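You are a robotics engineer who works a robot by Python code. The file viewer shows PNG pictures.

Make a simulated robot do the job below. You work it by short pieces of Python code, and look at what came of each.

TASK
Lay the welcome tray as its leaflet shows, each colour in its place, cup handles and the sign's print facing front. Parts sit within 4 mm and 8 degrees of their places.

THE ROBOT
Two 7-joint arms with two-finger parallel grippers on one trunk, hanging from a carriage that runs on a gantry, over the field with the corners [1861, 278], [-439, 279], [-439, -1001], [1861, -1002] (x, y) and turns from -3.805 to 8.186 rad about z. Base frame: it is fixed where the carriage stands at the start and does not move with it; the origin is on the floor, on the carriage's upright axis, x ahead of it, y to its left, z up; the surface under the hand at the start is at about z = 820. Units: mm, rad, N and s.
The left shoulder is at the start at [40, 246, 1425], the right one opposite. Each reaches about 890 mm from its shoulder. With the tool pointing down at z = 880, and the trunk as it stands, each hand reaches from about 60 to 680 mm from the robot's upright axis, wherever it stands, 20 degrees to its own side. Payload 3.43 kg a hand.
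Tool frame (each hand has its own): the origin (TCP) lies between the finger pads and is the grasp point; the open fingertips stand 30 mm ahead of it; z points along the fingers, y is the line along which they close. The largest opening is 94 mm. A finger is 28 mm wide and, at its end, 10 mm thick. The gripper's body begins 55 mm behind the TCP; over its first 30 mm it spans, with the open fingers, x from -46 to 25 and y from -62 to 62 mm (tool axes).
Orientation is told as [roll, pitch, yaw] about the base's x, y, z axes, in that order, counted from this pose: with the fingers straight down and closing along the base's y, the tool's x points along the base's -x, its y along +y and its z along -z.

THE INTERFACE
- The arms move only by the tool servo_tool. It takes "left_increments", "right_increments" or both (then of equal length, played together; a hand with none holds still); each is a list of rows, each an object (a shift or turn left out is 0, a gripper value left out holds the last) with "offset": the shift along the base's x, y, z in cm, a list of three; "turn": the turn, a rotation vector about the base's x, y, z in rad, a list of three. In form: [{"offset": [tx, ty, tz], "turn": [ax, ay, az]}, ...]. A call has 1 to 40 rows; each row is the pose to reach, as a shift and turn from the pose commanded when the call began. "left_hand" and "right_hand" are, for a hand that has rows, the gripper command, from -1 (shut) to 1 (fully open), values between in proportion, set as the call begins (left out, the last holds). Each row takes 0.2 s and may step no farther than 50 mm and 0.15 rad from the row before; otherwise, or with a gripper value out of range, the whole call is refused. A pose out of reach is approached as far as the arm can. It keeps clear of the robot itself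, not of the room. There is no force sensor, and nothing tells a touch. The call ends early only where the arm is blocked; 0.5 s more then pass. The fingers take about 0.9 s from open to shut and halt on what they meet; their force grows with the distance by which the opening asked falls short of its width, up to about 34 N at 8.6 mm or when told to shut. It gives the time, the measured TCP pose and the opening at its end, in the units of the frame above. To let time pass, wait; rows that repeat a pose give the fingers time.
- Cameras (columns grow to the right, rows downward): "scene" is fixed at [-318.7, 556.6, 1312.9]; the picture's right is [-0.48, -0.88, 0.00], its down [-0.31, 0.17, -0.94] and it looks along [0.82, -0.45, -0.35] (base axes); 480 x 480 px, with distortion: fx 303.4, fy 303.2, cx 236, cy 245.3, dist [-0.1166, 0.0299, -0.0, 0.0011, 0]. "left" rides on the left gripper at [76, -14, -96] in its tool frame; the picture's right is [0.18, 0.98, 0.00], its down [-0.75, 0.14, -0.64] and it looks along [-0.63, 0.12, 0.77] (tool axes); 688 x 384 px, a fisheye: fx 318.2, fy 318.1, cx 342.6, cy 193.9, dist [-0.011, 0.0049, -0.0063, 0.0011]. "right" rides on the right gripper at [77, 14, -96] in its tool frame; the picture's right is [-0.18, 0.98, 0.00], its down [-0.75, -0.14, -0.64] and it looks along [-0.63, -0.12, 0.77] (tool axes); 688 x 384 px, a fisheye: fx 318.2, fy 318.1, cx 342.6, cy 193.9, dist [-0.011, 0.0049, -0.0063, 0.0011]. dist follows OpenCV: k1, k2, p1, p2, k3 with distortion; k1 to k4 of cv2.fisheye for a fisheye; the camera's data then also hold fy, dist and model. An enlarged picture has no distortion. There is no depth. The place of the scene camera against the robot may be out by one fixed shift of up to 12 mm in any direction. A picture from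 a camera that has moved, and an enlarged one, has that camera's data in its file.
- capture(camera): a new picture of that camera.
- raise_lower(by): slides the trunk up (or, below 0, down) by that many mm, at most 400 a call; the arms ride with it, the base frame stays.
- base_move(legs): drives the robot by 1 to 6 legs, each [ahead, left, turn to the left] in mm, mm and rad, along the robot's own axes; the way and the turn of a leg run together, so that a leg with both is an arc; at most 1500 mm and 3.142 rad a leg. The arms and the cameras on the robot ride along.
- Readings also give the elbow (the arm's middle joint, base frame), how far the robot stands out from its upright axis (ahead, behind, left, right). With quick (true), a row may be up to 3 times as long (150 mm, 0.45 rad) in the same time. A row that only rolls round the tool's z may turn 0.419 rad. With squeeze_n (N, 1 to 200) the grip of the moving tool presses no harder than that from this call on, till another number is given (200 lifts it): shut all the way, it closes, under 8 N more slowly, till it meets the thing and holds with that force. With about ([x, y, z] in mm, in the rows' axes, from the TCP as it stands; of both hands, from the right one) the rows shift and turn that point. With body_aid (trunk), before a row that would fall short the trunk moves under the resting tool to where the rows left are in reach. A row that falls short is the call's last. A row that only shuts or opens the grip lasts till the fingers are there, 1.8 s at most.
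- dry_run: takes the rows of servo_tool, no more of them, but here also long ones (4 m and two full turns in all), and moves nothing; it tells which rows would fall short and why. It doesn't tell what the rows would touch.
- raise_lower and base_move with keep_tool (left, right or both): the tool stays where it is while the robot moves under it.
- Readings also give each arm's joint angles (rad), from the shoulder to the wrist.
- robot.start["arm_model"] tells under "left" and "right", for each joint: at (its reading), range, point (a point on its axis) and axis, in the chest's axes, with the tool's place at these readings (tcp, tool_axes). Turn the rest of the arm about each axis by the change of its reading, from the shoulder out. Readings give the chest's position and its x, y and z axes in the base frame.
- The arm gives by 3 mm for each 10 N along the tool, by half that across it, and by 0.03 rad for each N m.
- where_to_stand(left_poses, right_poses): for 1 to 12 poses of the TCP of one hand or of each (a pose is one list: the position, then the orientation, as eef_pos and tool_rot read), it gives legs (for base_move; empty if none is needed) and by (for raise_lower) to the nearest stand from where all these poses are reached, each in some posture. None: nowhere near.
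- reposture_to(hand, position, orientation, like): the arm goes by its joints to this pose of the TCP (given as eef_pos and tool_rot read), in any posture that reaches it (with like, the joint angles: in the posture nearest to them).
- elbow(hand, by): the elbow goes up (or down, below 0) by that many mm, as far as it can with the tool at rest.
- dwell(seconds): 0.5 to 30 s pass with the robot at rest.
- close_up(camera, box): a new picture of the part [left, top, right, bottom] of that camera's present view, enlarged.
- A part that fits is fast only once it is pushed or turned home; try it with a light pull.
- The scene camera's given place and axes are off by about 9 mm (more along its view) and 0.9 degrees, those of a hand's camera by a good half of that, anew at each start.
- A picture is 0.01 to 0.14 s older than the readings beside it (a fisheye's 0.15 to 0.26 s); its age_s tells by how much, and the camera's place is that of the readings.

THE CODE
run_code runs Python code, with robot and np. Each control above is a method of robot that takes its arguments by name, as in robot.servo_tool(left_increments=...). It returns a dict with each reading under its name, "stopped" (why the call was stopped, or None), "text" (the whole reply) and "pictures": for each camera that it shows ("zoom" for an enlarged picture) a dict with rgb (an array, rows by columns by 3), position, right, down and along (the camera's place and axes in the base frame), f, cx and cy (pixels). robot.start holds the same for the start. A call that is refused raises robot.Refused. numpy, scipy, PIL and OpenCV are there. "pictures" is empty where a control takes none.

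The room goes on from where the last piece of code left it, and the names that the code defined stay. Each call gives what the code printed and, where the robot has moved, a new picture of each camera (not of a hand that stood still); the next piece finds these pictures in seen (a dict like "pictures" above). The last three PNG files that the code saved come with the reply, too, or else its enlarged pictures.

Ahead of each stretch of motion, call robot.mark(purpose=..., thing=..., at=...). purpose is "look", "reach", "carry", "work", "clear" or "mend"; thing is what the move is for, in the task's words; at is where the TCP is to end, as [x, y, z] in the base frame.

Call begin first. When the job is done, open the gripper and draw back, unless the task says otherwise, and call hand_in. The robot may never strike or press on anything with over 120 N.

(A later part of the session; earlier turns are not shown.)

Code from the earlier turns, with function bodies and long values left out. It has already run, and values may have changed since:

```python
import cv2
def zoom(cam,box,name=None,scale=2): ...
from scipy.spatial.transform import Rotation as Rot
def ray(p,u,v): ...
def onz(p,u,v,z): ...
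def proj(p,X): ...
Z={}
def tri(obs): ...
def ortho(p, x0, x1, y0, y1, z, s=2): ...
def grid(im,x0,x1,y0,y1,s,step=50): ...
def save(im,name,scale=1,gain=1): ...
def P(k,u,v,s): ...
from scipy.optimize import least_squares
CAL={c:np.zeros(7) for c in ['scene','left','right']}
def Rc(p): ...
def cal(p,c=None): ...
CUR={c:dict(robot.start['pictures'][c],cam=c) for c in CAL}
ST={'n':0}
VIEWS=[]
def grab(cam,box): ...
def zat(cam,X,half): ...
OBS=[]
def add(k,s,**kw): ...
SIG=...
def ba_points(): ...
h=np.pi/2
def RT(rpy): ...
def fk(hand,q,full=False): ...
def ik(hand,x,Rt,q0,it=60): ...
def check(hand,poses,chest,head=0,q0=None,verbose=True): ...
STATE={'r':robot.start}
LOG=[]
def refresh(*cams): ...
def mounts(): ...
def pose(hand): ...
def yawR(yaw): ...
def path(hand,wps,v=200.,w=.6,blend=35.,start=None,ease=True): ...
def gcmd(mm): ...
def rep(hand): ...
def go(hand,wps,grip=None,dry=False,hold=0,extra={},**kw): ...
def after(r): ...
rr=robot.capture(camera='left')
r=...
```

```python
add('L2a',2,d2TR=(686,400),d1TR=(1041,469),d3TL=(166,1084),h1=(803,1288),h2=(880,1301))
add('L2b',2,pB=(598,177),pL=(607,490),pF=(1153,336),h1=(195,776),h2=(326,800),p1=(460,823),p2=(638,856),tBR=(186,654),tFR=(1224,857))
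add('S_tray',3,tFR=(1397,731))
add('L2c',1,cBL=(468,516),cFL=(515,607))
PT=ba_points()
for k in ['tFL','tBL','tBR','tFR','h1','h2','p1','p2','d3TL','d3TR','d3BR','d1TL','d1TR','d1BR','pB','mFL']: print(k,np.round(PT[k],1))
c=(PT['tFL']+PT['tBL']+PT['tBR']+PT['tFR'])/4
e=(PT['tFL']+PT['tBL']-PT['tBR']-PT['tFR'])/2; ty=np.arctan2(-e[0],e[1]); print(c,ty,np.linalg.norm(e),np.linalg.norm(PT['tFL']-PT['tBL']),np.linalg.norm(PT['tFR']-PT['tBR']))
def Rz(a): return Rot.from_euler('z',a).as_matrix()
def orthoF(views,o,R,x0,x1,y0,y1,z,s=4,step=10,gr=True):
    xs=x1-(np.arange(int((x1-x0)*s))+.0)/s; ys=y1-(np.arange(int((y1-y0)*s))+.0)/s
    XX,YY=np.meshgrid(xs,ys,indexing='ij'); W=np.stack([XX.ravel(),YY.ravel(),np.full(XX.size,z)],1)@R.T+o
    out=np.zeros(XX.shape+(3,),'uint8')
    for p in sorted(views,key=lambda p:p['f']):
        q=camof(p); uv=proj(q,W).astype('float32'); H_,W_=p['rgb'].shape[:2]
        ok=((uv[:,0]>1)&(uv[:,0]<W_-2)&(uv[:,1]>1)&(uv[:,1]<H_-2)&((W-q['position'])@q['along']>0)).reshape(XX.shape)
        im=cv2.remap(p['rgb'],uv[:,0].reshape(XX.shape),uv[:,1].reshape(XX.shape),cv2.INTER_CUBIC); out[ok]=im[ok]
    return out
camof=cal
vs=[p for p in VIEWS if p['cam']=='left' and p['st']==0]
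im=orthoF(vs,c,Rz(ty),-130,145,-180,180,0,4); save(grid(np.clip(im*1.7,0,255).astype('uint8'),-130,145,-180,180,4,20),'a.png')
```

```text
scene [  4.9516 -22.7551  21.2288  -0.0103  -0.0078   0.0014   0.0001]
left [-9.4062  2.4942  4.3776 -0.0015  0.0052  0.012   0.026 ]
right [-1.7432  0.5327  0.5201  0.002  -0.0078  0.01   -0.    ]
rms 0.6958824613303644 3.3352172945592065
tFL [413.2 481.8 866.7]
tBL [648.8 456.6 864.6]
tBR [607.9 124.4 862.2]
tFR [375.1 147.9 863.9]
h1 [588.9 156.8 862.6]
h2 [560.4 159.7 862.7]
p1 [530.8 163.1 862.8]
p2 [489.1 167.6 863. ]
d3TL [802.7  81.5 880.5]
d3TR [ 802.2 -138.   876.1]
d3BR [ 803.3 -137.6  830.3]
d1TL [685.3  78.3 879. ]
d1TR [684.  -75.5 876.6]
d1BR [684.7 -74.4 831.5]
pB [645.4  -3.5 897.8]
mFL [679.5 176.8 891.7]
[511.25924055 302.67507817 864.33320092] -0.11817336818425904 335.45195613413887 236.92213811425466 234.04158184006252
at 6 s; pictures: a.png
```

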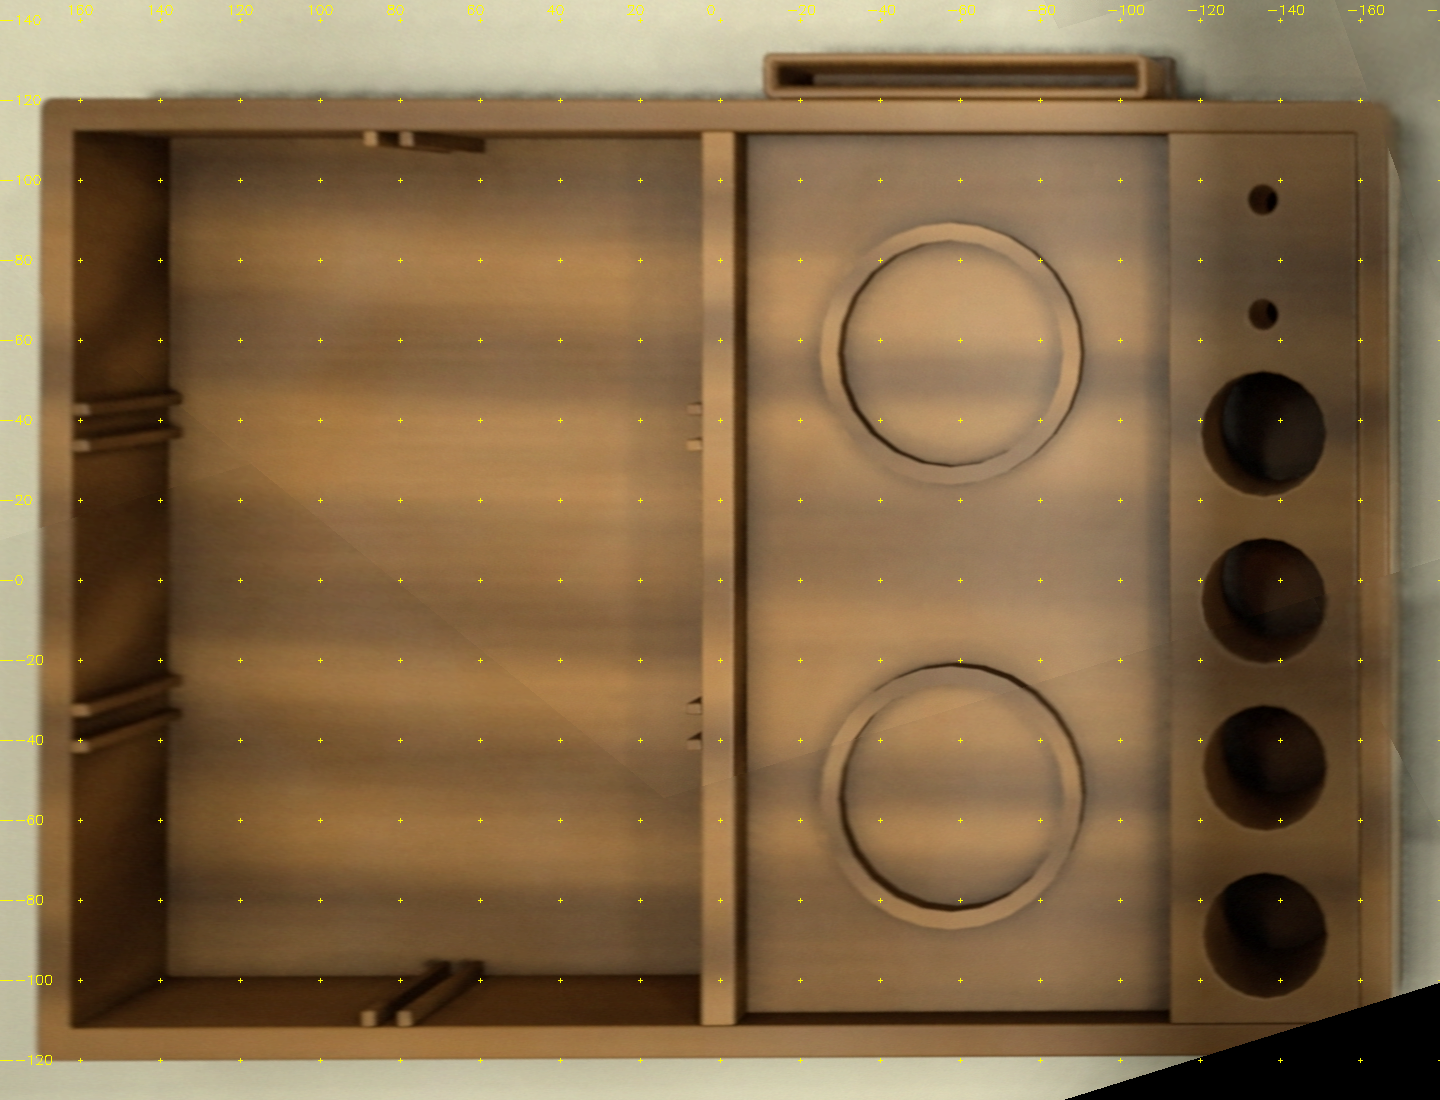

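```python
def ba_points(fs=1e-5,show=1.0):
    for c in SIG: SIG[c][6]=fs; CAL[c][6]=0
    names=sorted({o[0] for o in OBS}); X0=np.array([tri([(cal(p),u,v) for n,p,u,v in OBS if n==k])[0] for k in names])
    cams=list(CAL)
    def res(x):
        C={c:x[7*i:7*i+7]*SIG[c] for i,c in enumerate(cams)}; X=x[21:].reshape(-1,3); r=[]; cache={}
        for n,p,u,v in OBS:
            if id(p) not in cache: cache[id(p)]=cal(p,C[p['cam']])
            q=cache[id(p)]; Xi=X[names.index(n)]; d=ray(q,u,v); e=Xi-q['position']; e=e-d*(e@d); r+=list(e/0.4)
        return np.r_[r,x[:21]]
    s=least_squares(res,np.r_[np.zeros(21),X0.ravel()])
    for i,c in enumerate(cams): CAL[c]=s.x[7*i:7*i+7]*SIG[c]; print(c,np.round(CAL[c],4))
    E=s.fun[:-21].reshape(-1,3)*.4; e=np.linalg.norm(E,axis=1); print('rms',np.sqrt((e**2).mean()),e.max())
    for o,a,b in zip(OBS,e,E):
        if a>show: print(o[0],o[1]['cam'],o[1]['st'],np.round(b,1))
    return dict(zip(names,s.x[21:].reshape(-1,3)))
SIG={'scene':np.array([12,12,15,.015,.015,.015,.001]),'left':np.array([5,5,6,.009,.009,.009,.001]),'right':np.array([5,5,6,.009,.009,.009,.001])}
PT=ba_points()
for k in ['tFL','tBL','tBR','tFR','h1','h2','p1','p2','d3TL','d3TR','d3BR','d1TL','d1TR','d1BR','pB','mFL']: print(k,np.round(PT[k],1))
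```

```text
scene [  6.5203 -22.1747   9.0268  -0.0111  -0.0069   0.004    0.    ]
left [-8.1524  2.508   6.9396  0.0033  0.0046  0.0131  0.    ]
right [-8.2354 -2.4319 -0.7049  0.0026 -0.0024  0.0106 -0.    ]
rms 0.8563319565797639 3.115379531340952
h2 left 0 [-0.9 -0.9 -0.2]
p1 left 0 [-0.9 -0.9 -0.1]
p2 left 0 [-1.2 -1.4 -0. ]
d1TR left 0 [ 0.6  1.1 -0.3]
d2TR left 0 [ 0.7  1.8 -0.5]
d3TR left 0 [ 0.5  1.  -0.3]
d2TR scene 0 [ 0.3  0.9 -0.4]
d3TR scene 0 [-0.5 -1.   0.3]
pB scene 0 [0.6 0.8 0.2]
d2TR left 2 [-1.7 -2.6  0.5]
d1TR left 2 [-0.8 -1.7  0.4]
d3TL left 2 [-0.7 -0.8 -0.7]
pB left 2 [-0.7 -1.4 -0. ]
p1 left 2 [1.  1.2 0. ]
p2 left 2 [ 1.2  1.6 -0.1]
tFR left 2 [ 0.8  1.5 -0.1]
tFR scene 0 [-0.8 -1.5  0.1]
tFL [408.5 485.5 866.7]
tBL [643.7 459.9 865.8]
tBR [603.3 124.6 861.5]
tFR [367.4 148.4 863.9]
h1 [584.3 157.5 862. ]
h2 [555.4 160.4 862.3]
p1 [525.5 163.9 862.5]
p2 [483.5 168.6 862.7]
d3TL [801.3  80.9 879. ]
d3TR [ 799.7 -141.3  874.9]
d3BR [ 800.2 -140.8  829. ]
d1TL [681.2  78.3 878.5]
d1TR [680.5 -76.8 875.3]
d1BR [680.1 -76.6 831.1]
pB [641.7  -3.9 897. ]
mFL [675.3 177.8 891.8]
at 6 s; pictures: none, as the robot has not moved
```

```python
def warp_to(src,dst):
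    H_,W_=dst['rgb'].shape[:2]; U,V=np.meshgrid(np.arange(W_),np.arange(H_))
    d=((U-dst['cx'])/dst['f'])[...,None]*dst['right']+((V-dst['cy'])/dst['f'])[...,None]*dst['down']+dst['along']
    uv=proj(src,d.reshape(-1,3)*100+src['position']).astype('float32')
    return cv2.remap(src['rgb'].astype('uint8'),uv[:,0].reshape(U.shape),uv[:,1].reshape(U.shape),cv2.INTER_CUBIC)
def shifts(A,B,pts_,r=40):
    A=cv2.cvtColor(A,cv2.COLOR_RGB2GRAY).astype('float32');B=cv2.cvtColor(B,cv2.COLOR_RGB2GRAY).astype('float32')
    for u,v in pts_:
        M=np.eye(2,3,dtype='float32')
        try:
            cc,M=cv2.findTransformECC(A[v-r:v+r,u-r:u+r],B[v-r:v+r,u-r:u+r],M,cv2.MOTION_TRANSLATION); print((u,v),np.round(M[:,2],2),round(cc,3))
        except Exception as e: print((u,v),'fail')
print('fisheye vs L2a'); shifts(Z['L2a']['rgb'],warp_to(CUR['left'],Z['L2a']),[(330,200),(510,240),(600,490),(80,530),(480,640),(140,200)])
print('L2b vs L2a'); shifts(Z['L2a']['rgb'],warp_to(Z['L2b'],Z['L2a']),[(600,490),(480,640),(400,620)])
# let station 2 float
CAL['left2']=np.zeros(7)
for k in('L2a','L2b','L2c'): Z[k]['cam']='left2'
SIG['left2']=np.array([20,20,20,.05,.05,.05,1e-5])
def ba_points(fs=1e-5,show=1.0):
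    for c in SIG: SIG[c][6]=fs; CAL[c][6]=0
    names=sorted({o[0] for o in OBS}); X0=np.array([tri([(cal(p),u,v) for n,p,u,v in OBS if n==k])[0] for k in names])
    cams=list(CAL); nc=7*len(cams)
    def res(x):
        C={c:x[7*i:7*i+7]*SIG[c] for i,c in enumerate(cams)}; X=x[nc:].reshape(-1,3); r=[]; cache={}
        for n,p,u,v in OBS:
            if id(p) not in cache: cache[id(p)]=cal(p,C[p['cam']])
            q=cache[id(p)]; Xi=X[names.index(n)]; d=ray(q,u,v); e=Xi-q['position']; e=e-d*(e@d); r+=list(e/0.4)
        return np.r_[r,x[:nc]]
    s=least_squares(res,np.r_[np.zeros(nc),X0.ravel()])
    for i,c in enumerate(cams): CAL[c]=s.x[7*i:7*i+7]*SIG[c]; print(c,np.round(CAL[c],4))
    E=s.fun[:-nc].reshape(-1,3)*.4; e=np.linalg.norm(E,axis=1); print('rms',np.sqrt((e**2).mean()),e.max())
    for o,a,b in zip(OBS,e,E):
        if a>show: print(o[0],o[1]['cam'],o[1]['st'],np.round(b,1))
    return dict(zip(names,s.x[nc:].reshape(-1,3)))
PT=ba_points(show=.7)
PT=ba_points(fs=.03,show=.7)
```

```text
fisheye vs L2a
(330, 200) [-0.95 -0.72] 0.991
(510, 240) [-1.06 -0.78] 0.992
(600, 490) [-1.03 -0.72] 0.95
(80, 530) [-0.89 -1.35] 0.991
(480, 640) [-0.51 -0.8 ] 0.987
(140, 200) [-0.62 -0.11] 0.983
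L2b vs L2a
(600, 490) [0.09 0.16] 0.99
(480, 640) [0.03 0.21] 0.994
(400, 620) [0.09 0.22] 0.996
scene [ 0.9035 -5.7033 14.1223  0.0062 -0.0038 -0.007   0.    ]
left [ 0.6098  0.1117  2.9029  0.0016 -0.0012 -0.0033 -0.    ]
right [-0.8826 -1.0665 -2.9673 -0.0001  0.0047  0.0047 -0.    ]
left2 [ 6.0166 10.7492  4.8731  0.0063 -0.0214  0.0124 -0.    ]
rms 0.30198911535673906 0.8244787516311083
tBR scene 0 [ 0.1  0.7 -0.5]
mFR scene 0 [-0.3 -0.6 -0.2]
tBR left 0 [ 0.5 -0.6  0. ]
mFR left 0 [0.3 0.6 0.2]
tBR left2 2 [-0.6 -0.1  0.5]
scene [ 2.9962 -4.8303  7.3972  0.0081 -0.005  -0.004   0.0044]
left [ 0.5184 -0.218   0.6665  0.0005  0.0009 -0.0025 -0.0033]
right [-0.1698 -0.2443  0.3685  0.0011 -0.0029  0.0051 -0.0271]
left2 [ 8.708  12.2527  2.9952  0.0022 -0.0235  0.009   0.0039]
rms 0.29253463032360605 0.8207031839848
tBR scene 0 [ 0.1  0.7 -0.5]
tBR left 0 [ 0.5 -0.5  0. ]
tBR left2 2 [-0.6 -0.1  0.5]
at 6 s; pictures: none, as the robot has not moved
```

```python
old=Z['L2a']; 
r=robot.dwell(seconds=0.5); after(r); rep('left')
print(CUR['left']['position'],CUR['left']['right'],CUR['left']['along'])
new=zat('left',[[797,-100,880],[797,90,880],[676,-70,880],[676,80,880]],25)
n2=dict(new); n2.update({k:old[k] for k in('position','right','down','along')})
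shifts(old['rgb'],warp_to(n2,old),[(330,200),(510,240),(600,490),(80,530),(480,640),(140,200)])
```

```text
t 6.0 left [798.6, -24.2, 966.2] [0.001, -0.001, 1.569] gap 36.0 q [0.517, -0.22, -0.464, 1.103, 0.52, -1.672, 1.553] elbow [472.8, 110.9, 1156.1]
[ 812.8 -101.7 1060.1] [-0.9831 -0.183  -0.0006] [-0.1173  0.6328 -0.7654]
(330, 200) [-0.56 13.63] 0.98
(510, 240) [-4.03 18.04] 0.998
(600, 490) [-11.6   16.99] 0.971
(80, 530) [-1.59  5.35] 0.937
(480, 640) [-13.02   9.93] 0.996
(140, 200) [0.01 9.47] 0.974
at 6 s; pictures: scene, 080_zoom.png
```

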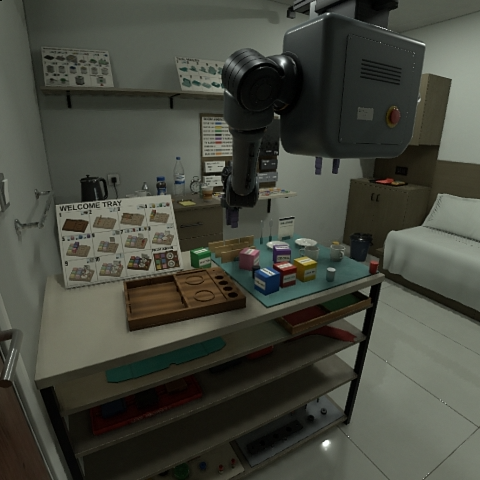

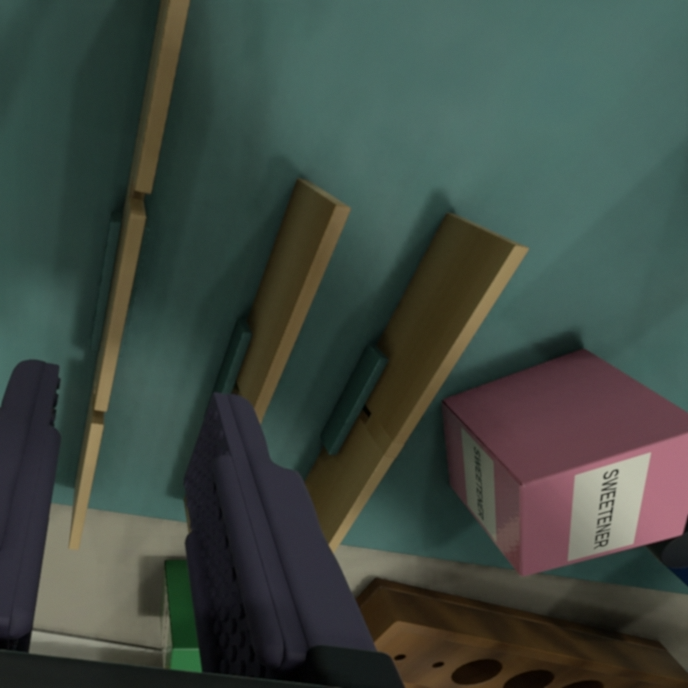

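```python
del CAL['left2'], SIG['left2']
OBS[:]=[o for o in OBS if o[1]['st']==0]
VIEWS[:]=[p for p in VIEWS if p['st']==0]
for p in VIEWS: p['cx']-=.5; p['cy']-=.5
def grab(cam,box):
    r=robot.close_up(camera=cam,box=[float(b) for b in box]); p=dict(r['pictures']['zoom']); p['cam']=cam; p['st']=ST['n']
    p['cx']-=.5; p['cy']-=.5; p['gap']=STATE['r'].get(cam+'_finger_gap',0)
    p['rgb']=p['rgb'].astype('uint8'); VIEWS.append(p); return p
for p in VIEWS: p['gap']=94
Z['L3a']=zat('left',[[797,-100,880],[797,90,880],[676,-70,880],[676,80,880]],25)
Z['L3b']=zat('left',[[600,0,900],[560,160,865],[400,180,865]],40)
Z['L3c']=zat('left',[[580,-120,900]],50)
Z['L3d']=zat('left',[[420,-20,900],[420,60,900]],50)
Z['L3e']=zat('left',[[797,-80,880],[797,20,880]],20)
Z['R3a']=zat('right',[[700,-270,850]],120)
Z['R3b']=zat('right',[[800,-200,900]],70)
Z['R3c']=zat('right',[[780,0,870]],100)
Z['R3d']=zat('right',[[800,-320,900]],70)
Z['R3e']=zat('right',[[830,0,870]],80)
save(Z['L3b']['rgb'],'a.png',1.5,1.3); save(Z['R3c']['rgb'],'b.png',1.5,1.3); save(Z['L3c']['rgb'],'c.png',1,1.3)
```

```text
at 6 s; pictures: a.png, b.png, c.png
```

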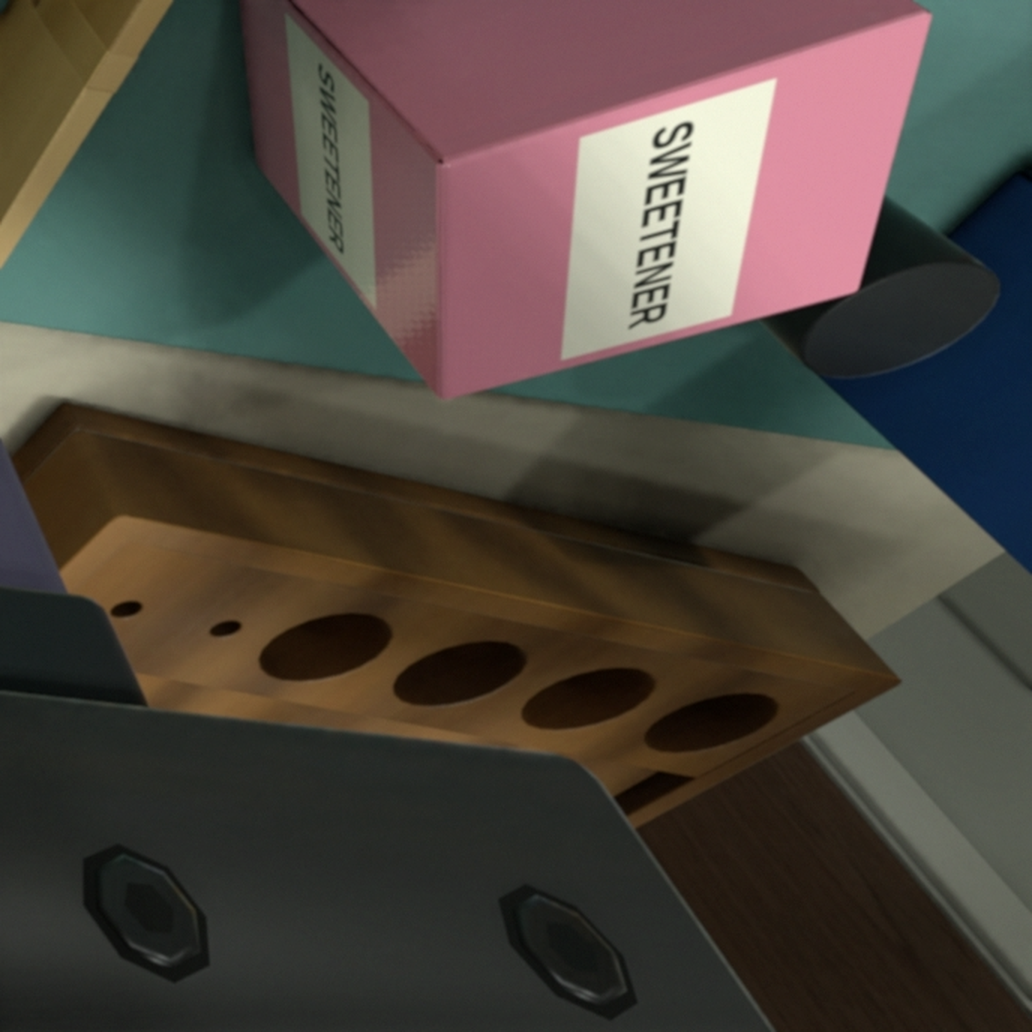

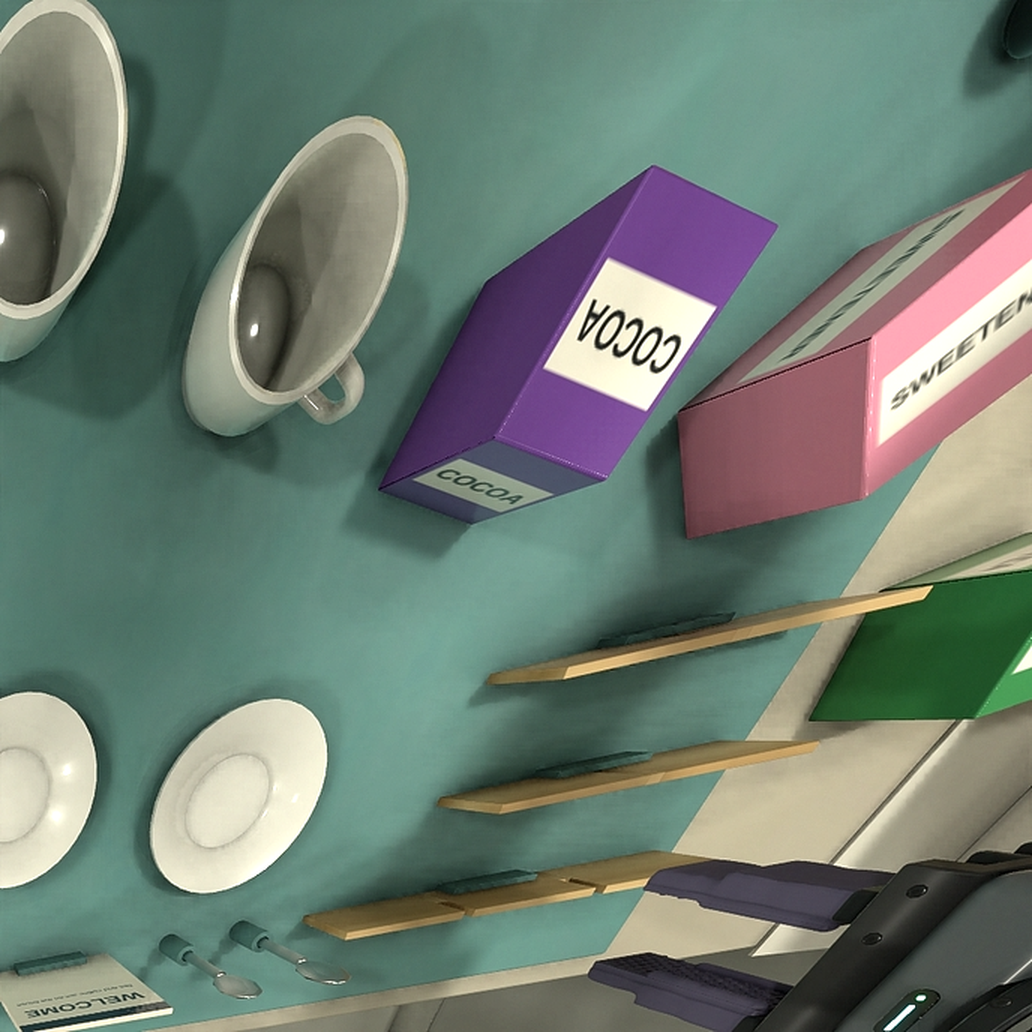

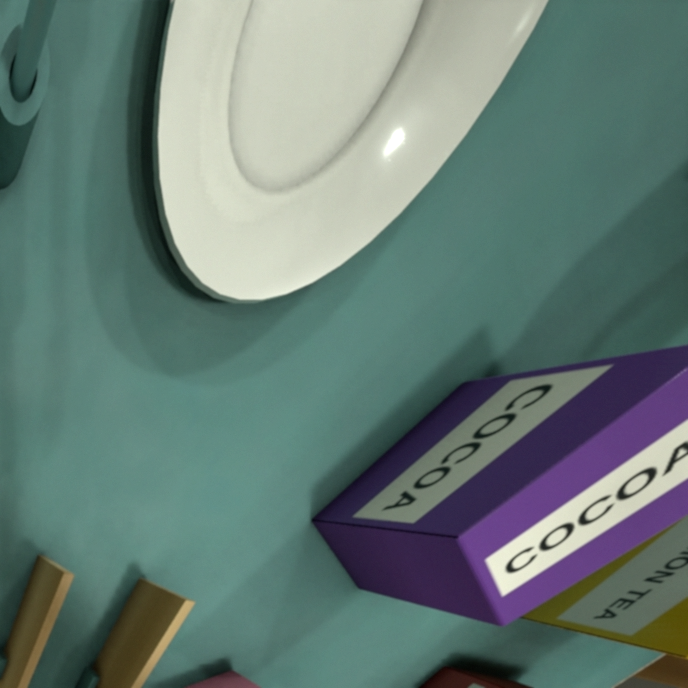

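```python
add('L3b',1.5,pB=(443,162),pL=(443,398),pF=(859,289),pR=(932,14),h1=(126,609),h2=(225,628),p1=(326,647),p2=(460,673),tBR=(121,516),tFR=(902,680))
add('L3c',1,cBL=(459,538),cFL=(505,625),d2TR=(73,574),d1TR=(194,601))
add('R3c',1.5,cFR=(654,166),cFL=(778,224),cBL=(607,480),cBR=(495,437),pR=(871,339),pB=(866,498),d1TR=(565,667),d1TL=(934,586),d3TR=(343,930),d2TR=(487,802))
PT=ba_points(show=.7)
for k in ['tFL','tBL','tBR','tFR','h1','h2','p1','p2','d3TL','d3TR','d3BR','d1TL','d1TR','d1BR','pB','mFL']: print(k,np.round(PT[k],1))
c=(PT['tFL']+PT['tBL']+PT['tBR']+PT['tFR'])/4
e=(PT['tFL']+PT['tBL']-PT['tBR']-PT['tFR'])/2; ty=np.arctan2(-e[0],e[1]); print(c,ty,np.linalg.norm(e),np.linalg.norm(PT['tFL']-PT['tBL']),np.linalg.norm(PT['tFR']-PT['tBR']))
vs=[p for p in VIEWS if p['cam']=='left' and p['st']==0]
im=orthoF(vs,c,Rz(ty),-130,145,-180,180,0,4); save(grid(np.clip(im*1.7,0,255).astype('uint8'),-130,145,-180,180,4,20),'a.png')
```

```text
scene [-13.5235 -11.4487  12.0442  -0.0018   0.0063  -0.0013  -0.    ]
left [-0.5157  1.8609  8.8436  0.0041 -0.0044  0.0089  0.    ]
right [ 1.821  -1.6031 -5.8968  0.0007 -0.0099  0.004  -0.    ]
rms 0.6222839824479958 4.195074508742425
tBR scene 0 [ 0.1  0.8 -0.5]
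tBR left 0 [ 0.5 -0.7 -0. ]
d2TR left 0 [-0.7  0.  -0.4]
d2TR scene 0 [-0.8 -0.4 -1.2]
cBR left 0 [ 0.8 -0.   0.1]
d2TR right 0 [ 0.2 -1.5 -1.1]
tBR left 3 [-0.6 -0.1  0.5]
d2TR left 3 [ 0.2 -0.9 -0.2]
cBL right 3 [-0.7 -0.6 -0.5]
cBR right 3 [-0.6 -0.3 -0.1]
pB right 3 [ 0.3 -0.7 -0.8]
d2TR right 3 [1.1 2.8 2.9]
tFL [410.3 489.9 862.9]
tBL [644.1 462.6 862.9]
tBR [603.3 129.3 861.3]
tFR [370.8 156.7 862.2]
h1 [585.  162.5 861.4]
h2 [556.4 165.8 861.5]
p1 [526.5 169.3 861.5]
p2 [485.  174.5 861.5]
d3TL [798.6  84.3 880. ]
d3TR [ 796.4 -136.   878.7]
d3BR [ 797.  -135.9  833.2]
d1TL [679.5  83.2 880.2]
d1TR [678.3 -71.9 878.6]
d1BR [678.5 -71.4 833.9]
pB [640.1   1.1 899. ]
mFL [674.8 182.2 891.3]
[507.13563205 309.63337431 862.31423638] -0.119866472045415 335.6519888291984 235.4588223998489 234.13631559501647
at 6 s; pictures: a.png
```

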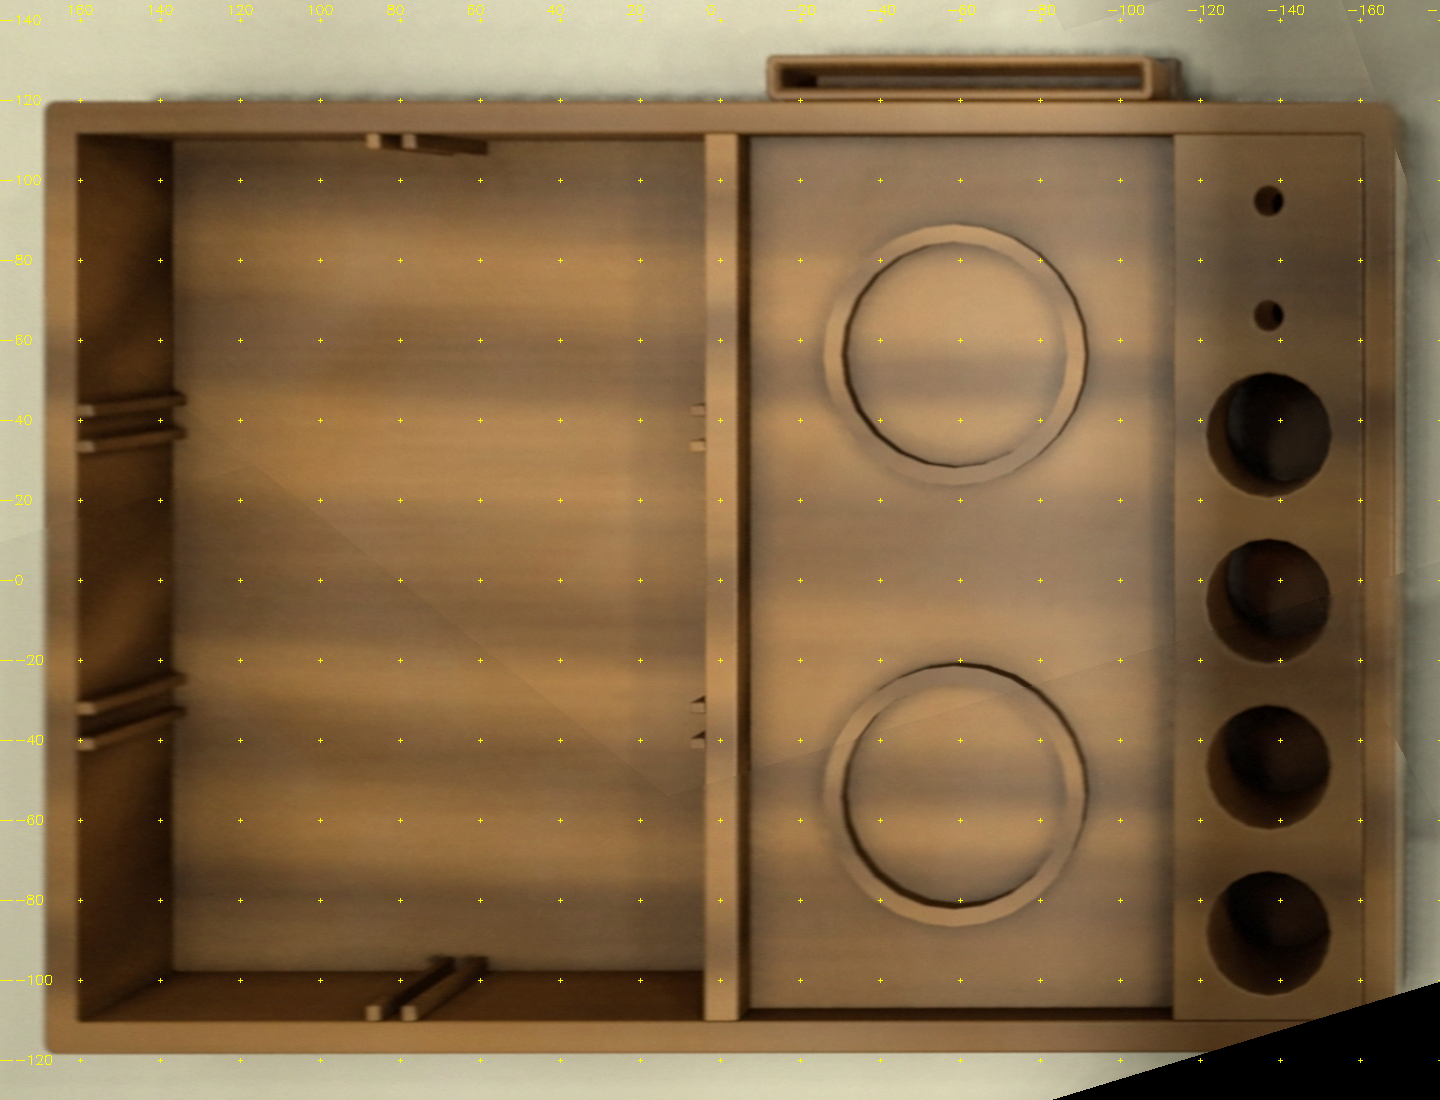

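```python
OBS[:]=[o for o in OBS if not(o[0]=='d2TR' and o[1]['cam']=='right' and o[1]['st']==3) and o[0]!='tBR']
PT=ba_points(show=.7)
from scipy.spatial import cKDTree
import scipy.sparse as sp
PAR={}; PRI={}
def par(n,v,s=5.): PAR[n]=float(v); PRI[n]=(float(v),s)
def boxedges(lo,hi,skip=''):
    E=[]; b=[lo,hi]
    for ax in range(3):
        o=[a for a in range(3) if a!=ax]
        for i in(0,1):
            for j in(0,1):
                A=[0,0,0];B=[0,0,0];A[ax]=lo[ax];B[ax]=hi[ax]
                A[o[0]]=B[o[0]]=b[i][o[0]];A[o[1]]=B[o[1]]=b[j][o[1]]
                if 'b' in skip and ax!=2 and j==0: continue
                if 'v' in skip and ax==2: continue
                E.append(('s',A,B))
    return E
def rect(x0,x1,y0,y1,z): return [('s',[x0,y0,z],[x1,y0,z]),('s',[x0,y1,z],[x1,y1,z]),('s',[x0,y0,z],[x0,y1,z]),('s',[x1,y0,z],[x1,y1,z])]
def m_tray(g):
    D,W,t,H,zf,vm,vb,zs=[g('T'+k) for k in('D','W','t','H','zf','vm','vb','zs')]
    a,b=D/2,W/2; ai,bi=a-t,b-t
    B=[([-a,-b,-H],[a,b,zf]),([-a,bi,-H],[a,b,0]),([-a,-b,-H],[-ai,b,0]),([ai,-b,-H],[a,b,0]),([-a,vm-t,-H],[a,vm,0]),([-a,-b,-H],[a,vm,zs]),([-a,-b,-H],[a,vb,0])]
    E=rect(-a,a,-b,b,0)+rect(-ai,ai,vm,bi,0)+rect(-ai,ai,vm,bi,zf)+rect(-ai,ai,vb,vm-t,0)+rect(-ai,ai,vb,vm-t,zs)+rect(-a,a,-b,b,-H)
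    hy=g('Thy')
    for k in('s1','s2'): E.append(('c',[g('T'+k),hy,0],g('Trs')))
    for k in('p1','p2','p3','p4'): E.append(('c',[g('T'+k),hy,0],g('Trp')))
    for k in('r1','r2'):
        E.append(('c',[g('T'+k),g('Try'),g('Trz')],g('Tri'))); E.append(('c',[g('T'+k),g('Try'),g('Trz')],g('Tro')))
    sw,rt,rp,rz=g('Tsw'),g('Trt'),g('Trl'),g('Trbz'); yc=(vm+bi)/2+g('Tdy')
    for s in(-1,1):
        for e in(-1,1):
            y=sorted([yc+s*sw/2,yc+s*(sw/2+rt)]); x=sorted([e*ai,e*(ai-rp)])
            B.append(([x[0],y[0],zf],[x[1],y[1],rz])); E+=[('s',[e*(ai-rp),yy,zf],[e*(ai-rp),yy,rz]) for yy in y]+[('s',[x[0],yy,rz],[x[1],yy,rz]) for yy in y]+[('s',[e*(ai-rp),y[0],rz],[e*(ai-rp),y[1],rz])]
            for y0,y1 in((bi,bi-rp),(vm,vm+rp)):
                x=sorted([e*g('Tsx')+s*sw/2,e*g('Tsx')+s*(sw/2+rt)]); y=sorted([y0,y1])
                B.append(([x[0],y[0],zf],[x[1],y[1],rz])); E+=[('s',[xx,y1,zf],[xx,y1,rz]) for xx in x]+[('s',[xx,y[0],rz],[xx,y[1],rz]) for xx in x]+[('s',[x[0],y1,rz],[x[1],y1,rz])]
    gx,gy,gz,gw,gl,gt=[g('Tg'+k) for k in 'xyzwlt']
    E+=rect(gx-gw/2,gx+gw/2,gy-gl/2,gy+gl/2,gz)+rect(gx-gw/2-gt,gx+gw/2+gt,gy-gl/2-gt,gy+gl/2+gt,gz)[1:]
    B.append(([a,gy-gl/2-gt,-H],[gx+gw/2+gt,gy+gl/2+gt,gz]))
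    return B,E
def m_box(g):
    lo=[-g('Bx')/2,-g('By')/2,-g('Bh')]; hi=[g('Bx')/2,g('By')/2,0]
    return [(lo,hi)],boxedges(lo,hi)+rect(-g('Blx')/2,g('Blx')/2,-g('Bly')/2,g('Bly')/2,g('Blz'))
def m_long(g):   # along local x, origin top centre
    L,t,H,n,nx=g('LL')/2,g('Dt')/2,g('Dh'),g('Dn')/2,g('Lnx')
    B=[([-L,-t,-H],[L,t,-H/2])]; E=[]
    for x0,x1 in((-L,-nx-n),(-nx+n,nx-n),(nx+n,L)):
        B.append(([x0,-t,-H],[x1,t,0])); E+=rect(x0,x1,-t,t,0)
    E+=rect(-L,L,-t,t,-H)
    for y in(-t,t):
        E+=[('s',[x,y,0],[x,y,-H]) for x in(-L,L)]+[('s',[x,y,0],[x,y,-H/2]) for x in(-nx-n,-nx+n,nx-n,nx+n)]
    return B,E
def m_short(g):
    L,t,H,n=g('SL')/2,g('Dt')/2,g('Dh'),g('Dn')/2
    B=[([-L,-t,-H/2],[L,t,0]),([-L,-t,-H],[-n,t,0]),([n,-t,-H],[L,t,0])]
    E=rect(-L,L,-t,t,0)+rect(-L,-n,-t,t,-H)+rect(n,L,-t,t,-H)
    for y in(-t,t): E+=[('s',[x,y,0],[x,y,-H]) for x in(-L,L)]+[('s',[x,y,-H/2],[x,y,-H]) for x in(-n,n)]
    return B,E
def m_stand(g): return [([-26,-7.5,-15],[26,7.5,0])],[]
def m_sign(g):
    lo=[-g('Gw')/2,-g('Gt')/2,-g('Gh')];hi=[g('Gw')/2,g('Gt')/2,0]; return [(lo,hi)],boxedges(lo,hi)
def m_pot(g):
    r=g('Pr'); return [('cyl',r,-g('Ph'),0)],[('c',[0,0,0],r),('c',[0,0,-g('Ph')],r)]
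def m_cup(g):
    return [('cyl',g('Cr')-1,-g('Ch'),-.5)],[('c',[0,0,0],g('Cr')),('c',[0,0,0],g('Cri'))]
def m_sau(g):
    return [('cyl',g('Ur'),-g('Ut'),0)],[('c',[0,0,0],g('Ur')),('c',[0,0,-g('Ut')],g('Ur'))]
class Obj:
    def __init__(s,name,model,pos,yaw,t0=0,t1=1e9,tilt=0.,sig=5.,R=None):
        s.name,s.model,s.t0,s.t1=name,model,t0,t1; s.R0=np.eye(3) if R is None else R
        for k,v in zip('xyz',pos): par(name+'.'+k,v,sig)
        par(name+'.a',yaw,.05); s.pp=[name+'.'+k for k in 'xyza']
        par(name+'.r',0,tilt or 1e-6); par(name+'.p',0,tilt or 1e-6)
        if tilt: s.pp+=[name+'.r',name+'.p']
        used=[]; B,E=model(lambda k:(used.append(k),PAR[k])[1]); s.dims=sorted(set(used)); s.ts=[]
        for e in E:
            L=np.linalg.norm(np.subtract(e[1],e[2])) if e[0]=='s' else 2*np.pi*e[2]
            n=max(1,int(L/1.5)); m=min(.3,1.2/L) if e[0]=='s' else 0
            s.ts.append(m+(1-2*m)*(np.arange(n)+.5)/n)
        s.eid=np.concatenate([np.full(len(t),i) for i,t in enumerate(s.ts)]) if E else np.zeros(0,int)
        OBJ[name]=s
    def pose(s):
        n=s.name; return np.array([PAR[n+'.'+k] for k in 'xyz']),Rot.from_euler('xyz',[PAR[n+'.r'],PAR[n+'.p'],PAR[n+'.a']]).as_matrix()@s.R0
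    def W(s,x): o,R=s.pose(); return np.array(x,float)@R.T+o
    def pts(s):
        B,E=s.model(PAR.__getitem__); X=[];T=[]
        for e,t in zip(E,s.ts):
            if e[0]=='s':
                A,Bb=np.array(e[1],float),np.array(e[2],float); X.append(A+t[:,None]*(Bb-A)); T.append(np.tile((Bb-A)/np.linalg.norm(Bb-A),(len(t),1)))
            else:
                a=2*np.pi*t; X.append(np.array(e[1])+e[2]*np.stack([np.cos(a),np.sin(a),0*a],1)); T.append(np.stack([-np.sin(a),np.cos(a),0*a],1))
        if not X: return np.zeros((0,3)),np.zeros((0,3))
        o,R=s.pose(); return np.vstack(X)@R.T+o,np.vstack(T)@R.T
OBJ={}
def hit(o,X,B,sh=.35):
    d=X-o; L=np.linalg.norm(d,axis=1); d=d/L[:,None]; d=np.where(np.abs(d)<1e-9,1e-9,d); H_=np.zeros(len(X),bool)
    for b in B:
        if isinstance(b[0],str):
            r=b[1]-sh; A=d[:,0]**2+d[:,1]**2; Bq=o[0]*d[:,0]+o[1]*d[:,1]; C=o[0]**2+o[1]**2-r*r; disc=Bq*Bq-A*C; sq=np.sqrt(np.maximum(disc,0))
            z1=(b[2]+sh-o[2])/d[:,2]; z2=(b[3]-sh-o[2])/d[:,2]
            t0=np.maximum((-Bq-sq)/A,np.minimum(z1,z2)); t1=np.minimum((-Bq+sq)/A,np.maximum(z1,z2)); H_|=(disc>0)&(t0<t1)&(t0<L)&(t1>0)
        else:
            a1=(np.array(b[0])+sh-o)/d; a2=(np.array(b[1])-sh-o)/d
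            t0=np.minimum(a1,a2).max(1); t1=np.maximum(a1,a2).min(1); H_|=(t0<t1)&(t0<L)&(t1>0)
    return H_
MT={'left':np.array([75.7,-15.2,-95.6]),'right':np.array([75.7,15.5,-96.])}
MR={'left':Rot.from_rotvec([-0.5814,-0.4836,1.324]).as_matrix(),'right':Rot.from_rotvec([-0.5044,-0.6093,1.676]).as_matrix()}
def skey(p): return '%s@%d'%(p['cam'],p['st'])
for c_ in CAL:
    for i in range(6): PAR['%s#%d'%(c_,i)]=CAL[c_][i]; PRI['%s#%d'%(c_,i)]=(0,SIG[c_][i])
def cvec(k): return np.array([PAR.get('%s#%d'%(k,i),0.) for i in range(6)])
def camof(p): return cal(p,np.r_[cvec(p['cam'])+cvec(skey(p)),0])
def toolof(p):   # tool pose from a registered picture
    q=cal(p,np.r_[cvec(skey(p)),0]); R=Rc(q)@MR[p['cam']].T; return q['position']-R@MT[p['cam']],R
TOOLS={}
def gripB(gap): return [([-48,-66,-130],[28,66,-46]),([-16,gap/2-1,-56],[16,gap/2+24,0]),([-16,-gap/2-24,-56],[16,-gap/2+1,0]),([-15,gap/2-1,0],[15,gap/2+15,32]),([-15,-gap/2-15,0],[15,-gap/2+1,32])]
def visible(p,q,X):
    H_=np.zeros(len(X),bool)
    for o in OBJ.values():
        if o.t0<=p['st']<=o.t1:
            c0,R=o.pose(); H_|=hit(R.T@(q['position']-c0),(X-c0)@R,o.model(PAR.__getitem__)[0])
    for hand in('left','right'):
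        if (p['st'],hand) in TOOLS:
            c0,R,gap=TOOLS[p['st'],hand]; H_|=hit(R.T@(q['position']-c0),(X-c0)@R,gripB(gap),0)
    return ~H_
def logtools():
    for st,r,_ in [(0,robot.start,0)]+LOG:
        for hand in('left','right'): TOOLS[st,hand]=(np.array(r[hand+'_eef_pos']),RT(r[hand+'_tool_rot']),r[hand+'_finger_gap'])
def samples(p,cache):
    q=camof(p); H_,W_=p['rgb'].shape[:2]; out=[]
    for o in OBJ.values():
        if not(o.t0<=p['st']<=o.t1) or not len(o.eid): continue
        if o.name not in cache: cache[o.name]=o.pts()
        X,T=cache[o.name]; zc=(X-q['position'])@q['along']; uv=proj(q,X)
        i=np.where((zc>20)&(uv[:,0]>6)&(uv[:,0]<W_-7)&(uv[:,1]>6)&(uv[:,1]<H_-7))[0]
        if len(i): out.append((o,i,X[i],T[i]))
    if not out: return None
    X=np.vstack([a[2] for a in out]);T=np.vstack([a[3] for a in out]); nm=np.concatenate([[a[0].name]*len(a[1]) for a in out]); ii=np.concatenate([a[1] for a in out]); ee=np.concatenate([a[0].eid[a[1]]+1000*k for k,a in enumerate(out)])
    v=visible(p,q,X); X,T,nm,ii,ee=X[v],T[v],nm[v],ii[v],ee[v]
    if not len(X): return None
    uv=proj(q,X); t2=proj(q,X+T*.2)-uv; t2/=np.linalg.norm(t2,axis=1)[:,None]+1e-12; n2=np.stack([-t2[:,1],t2[:,0]],1)
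    ppm=np.abs(((proj(q,X+.2*np.cross(T,X-q['position'])/np.linalg.norm(np.cross(T,X-q['position']),axis=1)[:,None])-uv)*n2).sum(1))/.2
    return dict(X=X,nm=nm,ii=ii,ee=ee,uv=uv,t2=t2,n2=n2,ppm=ppm)
def measure(p,cache,wmm=1.5,thr=2.5):
    S=samples(p,cache); p['M']=None
    if S is None: return
    uv,t2,n2,ppm,ee=S['uv'],S['t2'],S['n2'],S['ppm'],S['ee']
    # distance to the nearest other parallel edge
    dn=np.full(len(uv),99.); K=min(24,len(uv)); dd,jj=cKDTree(uv).query(uv,K); jj=jj.reshape(len(uv),-1)
    rel=uv[jj]-uv[:,None]; al=np.abs((rel*t2[:,None]).sum(2)); ac=np.abs((rel*n2[:,None]).sum(2))
    m=(ee[jj]!=ee[:,None])&(np.abs((t2[jj]*t2[:,None]).sum(2))>.8)&(al<np.maximum(3,1.2*ppm)[:,None]); dn=np.where(m,ac,99).min(1)
    ok=dn>(4.5 if p['cam']=='left' else 3.5)*max(1,p['f']/1900)
    w=np.clip(np.minimum(wmm*ppm,dn*.6),2,25); Wm=int(np.ceil(w.max()))+2; s=np.arange(-Wm,Wm+.01,.5)
    img=cv2.GaussianBlur(p['rgb'].astype('float32'),(0,0),.7*max(1,p['f']/1900)); prof=0
    for k in(-2,-1,0,1,2):
        G=(uv[:,None]+s[None,:,None]*n2[:,None]+k*t2[:,None]).astype('float32'); prof=prof+cv2.remap(img,G[...,0],G[...,1],cv2.INTER_LINEAR,borderMode=cv2.BORDER_REPLICATE)/5
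    g=np.linalg.norm(prof[:,2:]-prof[:,:-2],axis=2); s=s[1:-1]
    pk=np.zeros_like(g); pk[:,1:-1]=np.where((g[:,1:-1]>=g[:,2:])&(g[:,1:-1]>g[:,:-2]),g[:,1:-1],0)
    sc=pk*(np.abs(s)[None]<=w[:,None])*np.exp(-.5*(s[None]/w[:,None])**2); j=np.clip(sc.argmax(1),1,len(s)-2); r_=np.arange(len(j))
    ok&=(sc[r_,j]>thr); a,b,c_=g[r_,j-1],g[r_,j],g[r_,j+1]; d=s[j]+.5*np.clip(.5*(a-c_)/np.minimum(a-2*b+c_,-1e-6),-1,1)
    if not ok.any(): return
    cnt=np.bincount(ee[ok],minlength=ee.max()+1)[ee]
    sig=np.hypot(.35*max(1,p['f']/1900),.15*ppm)*np.sqrt(np.maximum(1,cnt/4))*np.sqrt(1+(4/np.maximum(b,1))**2)
    p['M']=dict(nm=S['nm'][ok],ii=S['ii'][ok],n2=n2[ok],m=(uv+d[:,None]*n2)[ok],sig=sig[ok],ppm=ppm[ok])
def solve(views,free,iters=4,c=.35):
    free=list(dict.fromkeys(free)); ix={n:i for i,n in enumerate(free)}
    for it in range(iters):
        A=np.zeros((len(free),)*2); b=np.zeros(len(free)); OX={}; allr=[]
        for p in views:
            M=p.get('M')
            if not M: continue
            q=camof(p); R=Rc(q); p['res']=np.zeros(len(M['ii']))
            for name in np.unique(M['nm']):
                if name not in OBJ: continue
                o=OBJ[name]
                if name not in OX:
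                    X=o.pts()[0]; ps=[k for k in o.pp+o.dims if k in ix]; J=[]
                    for k in ps:
                        e=1e-4; PAR[k]+=e; J.append((o.pts()[0]-X)/e); PAR[k]-=e
                    OX[name]=(X,ps,np.stack(J,2) if J else np.zeros(X.shape+(0,)))
                X,ps,J=OX[name]; k=M['nm']==name; i=M['ii'][k]; n2=M['n2'][k]
                C=(X[i]-q['position'])@R; uv=C[:,:2]/C[:,2:]*q['f']+[q['cx'],q['cy']]; r=((uv-M['m'][k])*n2).sum(1)
                dC=q['f']/C[:,2:]*np.c_[n2,-(n2*C[:,:2]).sum(1)/C[:,2]]
                Jc=np.c_[-dC,np.cross(dC,C)]; Jo=np.einsum('ni,nip->np',dC@R.T,J[i])
                nn=['%s#%d'%(kk,a) for kk in(p['cam'],skey(p)) for a in range(6)]+ps; Jf=np.c_[Jc,Jc,Jo]
                sel=[a for a,n in enumerate(nn) if n in ix]; id_=[ix[nn[a]] for a in sel]; Jf=Jf[:,sel]
                rm=r/M['ppm'][k]; p['res'][k]=rm; w=1/M['sig'][k]**2/(1+(r/np.hypot(c*M['ppm'][k],.5))**2); allr.append(rm)
                A[np.ix_(id_,id_)]+=Jf.T@(Jf*w[:,None]); b[id_]+=Jf.T@(w*r)
        for n,i in ix.items(): A[i,i]+=1/PRI[n][1]**2; b[i]+=(PAR[n]-PRI[n][0])/PRI[n][1]**2
        d=np.linalg.solve(A,-b)
        for n,i in ix.items(): PAR[n]+=d[i]
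    SD.update(dict(zip(free,np.sqrt(np.diag(np.linalg.inv(A)))))); allr=np.concatenate(allr); return len(allr),float(np.round(np.median(np.abs(allr)),3))
SD={}
def stpars(views,st=.6,sr=.0012):
    out=[]
    for k in sorted({skey(p) for p in views if p['cam']!='scene'}):
        for i in range(6):
            n='%s#%d'%(k,i)
            if n not in PAR: par(n,0,st if i<3 else sr)
            out.append(n)
    return out
def fit(views,free,ws=(2.5,1.5,1.)):
    logtools()
    for w in ws:
        cache={}
        for p in views: measure(p,cache,w)
        r=solve(views,free,c=max(.3,w*.3))
    return r
def overlay(p,scale=2,gain=1.4,meas=False):
    im=np.clip(p['rgb']*float(gain),0,255).astype('uint8'); im=cv2.resize(im,None,fx=scale,fy=scale,interpolation=cv2.INTER_CUBIC); S=samples(p,{})
    if S is not None:
        for u in S['uv']: cv2.circle(im,tuple(int(a) for a in np.round(((u+.5)*scale-.5)*8)),7,(0,255,255),-1,cv2.LINE_AA,3)
    return im
for k,v in dict(D=236.5,W=336.5,t=8,H=35,zf=-25.5,vm=3.5,vb=-113,zs=-7,hy=-137,s1=94.5,s2=66,p1=36,p2=-5.5,p3=-47,p4=-88.5,rs=3.8,rp=15.6,r1=56,r2=-54.5,ry=-58.5,rz=-3,ri=28.5,ro=32.5,sw=6,rt=3,rl=3.5,rbz=-1,dy=0,sx=37,gx=124.5,gy=-59.5,gz=-1,gw=5.5,gl=91,gt=2.5).items(): par('T'+k,v,2)
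for k,v in dict(Bx=58,By=56.5,Bh=64.5,Blx=25,Bly=51,Blz=0,LL=220,SL=155,Dt=4.5,Dh=45.5,Dn=6,Lnx=37).items(): par(k,v,2)
for k in ['tFL','tBL','tFR','h1','d3TL','d3TR','d3BR','d1TL','d1TR','d2TL','d2TR','pB','mFL']: print(k,np.round(PT[k],1))
```

```text
scene [-5.6628 -9.0364 11.9644  0.0001  0.0002 -0.0048 -0.    ]
left [-1.4723  1.4922  8.8893  0.0047 -0.0015  0.0022  0.    ]
right [ 0.563   1.0251 -3.9668  0.001  -0.0084 -0.0004 -0.    ]
rms 0.30471423809719517 0.8417298435034859
d3TR scene 0 [-0.4 -0.4 -0.4]
cBR left 0 [0.7 0.  0.1]
pB right 3 [ 0.2 -0.4 -0.5]
d3TR right 3 [0.5 0.4 0.5]
tFL [407.2 487.5 861.3]
tBL [641.5 461.7 861.6]
tFR [370.3 153.5 860.9]
h1 [584.4 161.  860.5]
d3TL [798.7  84.2 879.5]
d3TR [ 798.5 -136.9  877.9]
d3BR [ 798.7 -136.3  833.1]
d1TL [680.   82.  879.1]
d1TR [679.6 -73.2 877.9]
d2TL [739.9  81.4 877.9]
d2TR [738.9 -73.3 878.4]
pB [640.9  -0.3 898.2]
mFL [674.1 181.3 890.5]
at 6 s; pictures: none, as the robot has not moved
```

```python
e=PT['tFL']-PT['tFR']; ty=np.arctan2(-e[0],e[1]); c=(PT['tBL']+PT['tFR'])/2
Obj('tray',m_tray,c,ty)
def boxfrom(name,A,B,C=None):  # A,B diagonal corners ; yaw from edge A->C
    return (A+B)/2
def ang(v): return np.arctan2(v[1],v[0])
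Obj('purple',m_box,(PT['cFL']+PT['cBR'])/2,ang(PT['cBL']-PT['cFL']))
Obj('green',m_box,(PT['mFL']+PT['mBR'])/2,ang(PT['mBL']-PT['mFL']))
Obj('pink',m_box,(PT['pF']+PT['pB'])/2,ang(PT['pF']-PT['pR']))
zt=PT['pB'][2]
Obj('yellow',m_box,(PT['yBL']+PT['yBR'])/2-[29,0,0],0)
q=camof(Z['L0c']); A=onz(q,848/2,195/2,zt); B=onz(q,1084/2,275/2,zt); print(A,B); a=ang(B-A)-h; Obj('red',m_box,(A+B)/2-Rz(a)@[29,0,0],a)
q=camof(Z['R0a']); C=[onz(q,u/2,v/2,zt) for u,v in[(1327,263),(1268,369),(1176,394),(1225,289)]]; print(np.round(C,1))
Obj('blue',m_box,np.mean(C,0),ang(C[1]-C[0]+C[2]-C[3])-h)
Obj('long',m_long,(PT['d3TL']+PT['d3TR'])/2+[2.2,0,0],h,tilt=.02)
Obj('sh2',m_short,(PT['d2TL']+PT['d2TR'])/2+[2.2,0,0],h,tilt=.02)
Obj('sh1',m_short,(PT['d1TL']+PT['d1TR'])/2+[2.2,0,0],h,tilt=.02)
for n in('long','sh1','sh2'): Obj('st'+n,m_stand,OBJ[n].W([0,0,-30]),h)
for o in OBJ.values(): print(o.name,np.round(o.pose()[0],1),round(PAR[o.name+'.a'],3))
logtools()
save(overlay(Z['S_tray'],2.5),'a.png'); save(overlay(Z['R0a'],2)[150:760,800:],'b.png',1.5); save(overlay(Z['L3a'],1.5),'c.png')
```

```text
[462.97747379 -61.26642679 898.2252872 ] [463.42286382  -4.64530252 898.2252872 ]
[[388.2  70.4 898.2]
 [446.   80.4 898.2]
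 [449.6  17.3 898.2]
 [388.5   8.6 898.2]]
tray [505.9 307.6 861.2] -0.11
purple [ 575.7 -127.5  897.9] -0.379
green [707.3 159.1 890.4] 0.2
pink [600.7   5.1 898. ] 2.205
yellow [ 433.1 -123.1  897.4] 0.0
red [434.2 -32.7 898.2] -0.008
blue [418.1  44.2 898.2] -1.415
long [800.8 -26.4 878.7] 1.571
sh2 [741.6   4.1 878.1] 1.571
sh1 [682.    4.4 878.5] 1.571
stlong [800.8 -26.4 848.7] 1.571
stsh1 [682.    4.4 848.5] 1.571
stsh2 [741.6   4.1 848.1] 1.571
at 6 s; pictures: a.png, b.png, c.png
```

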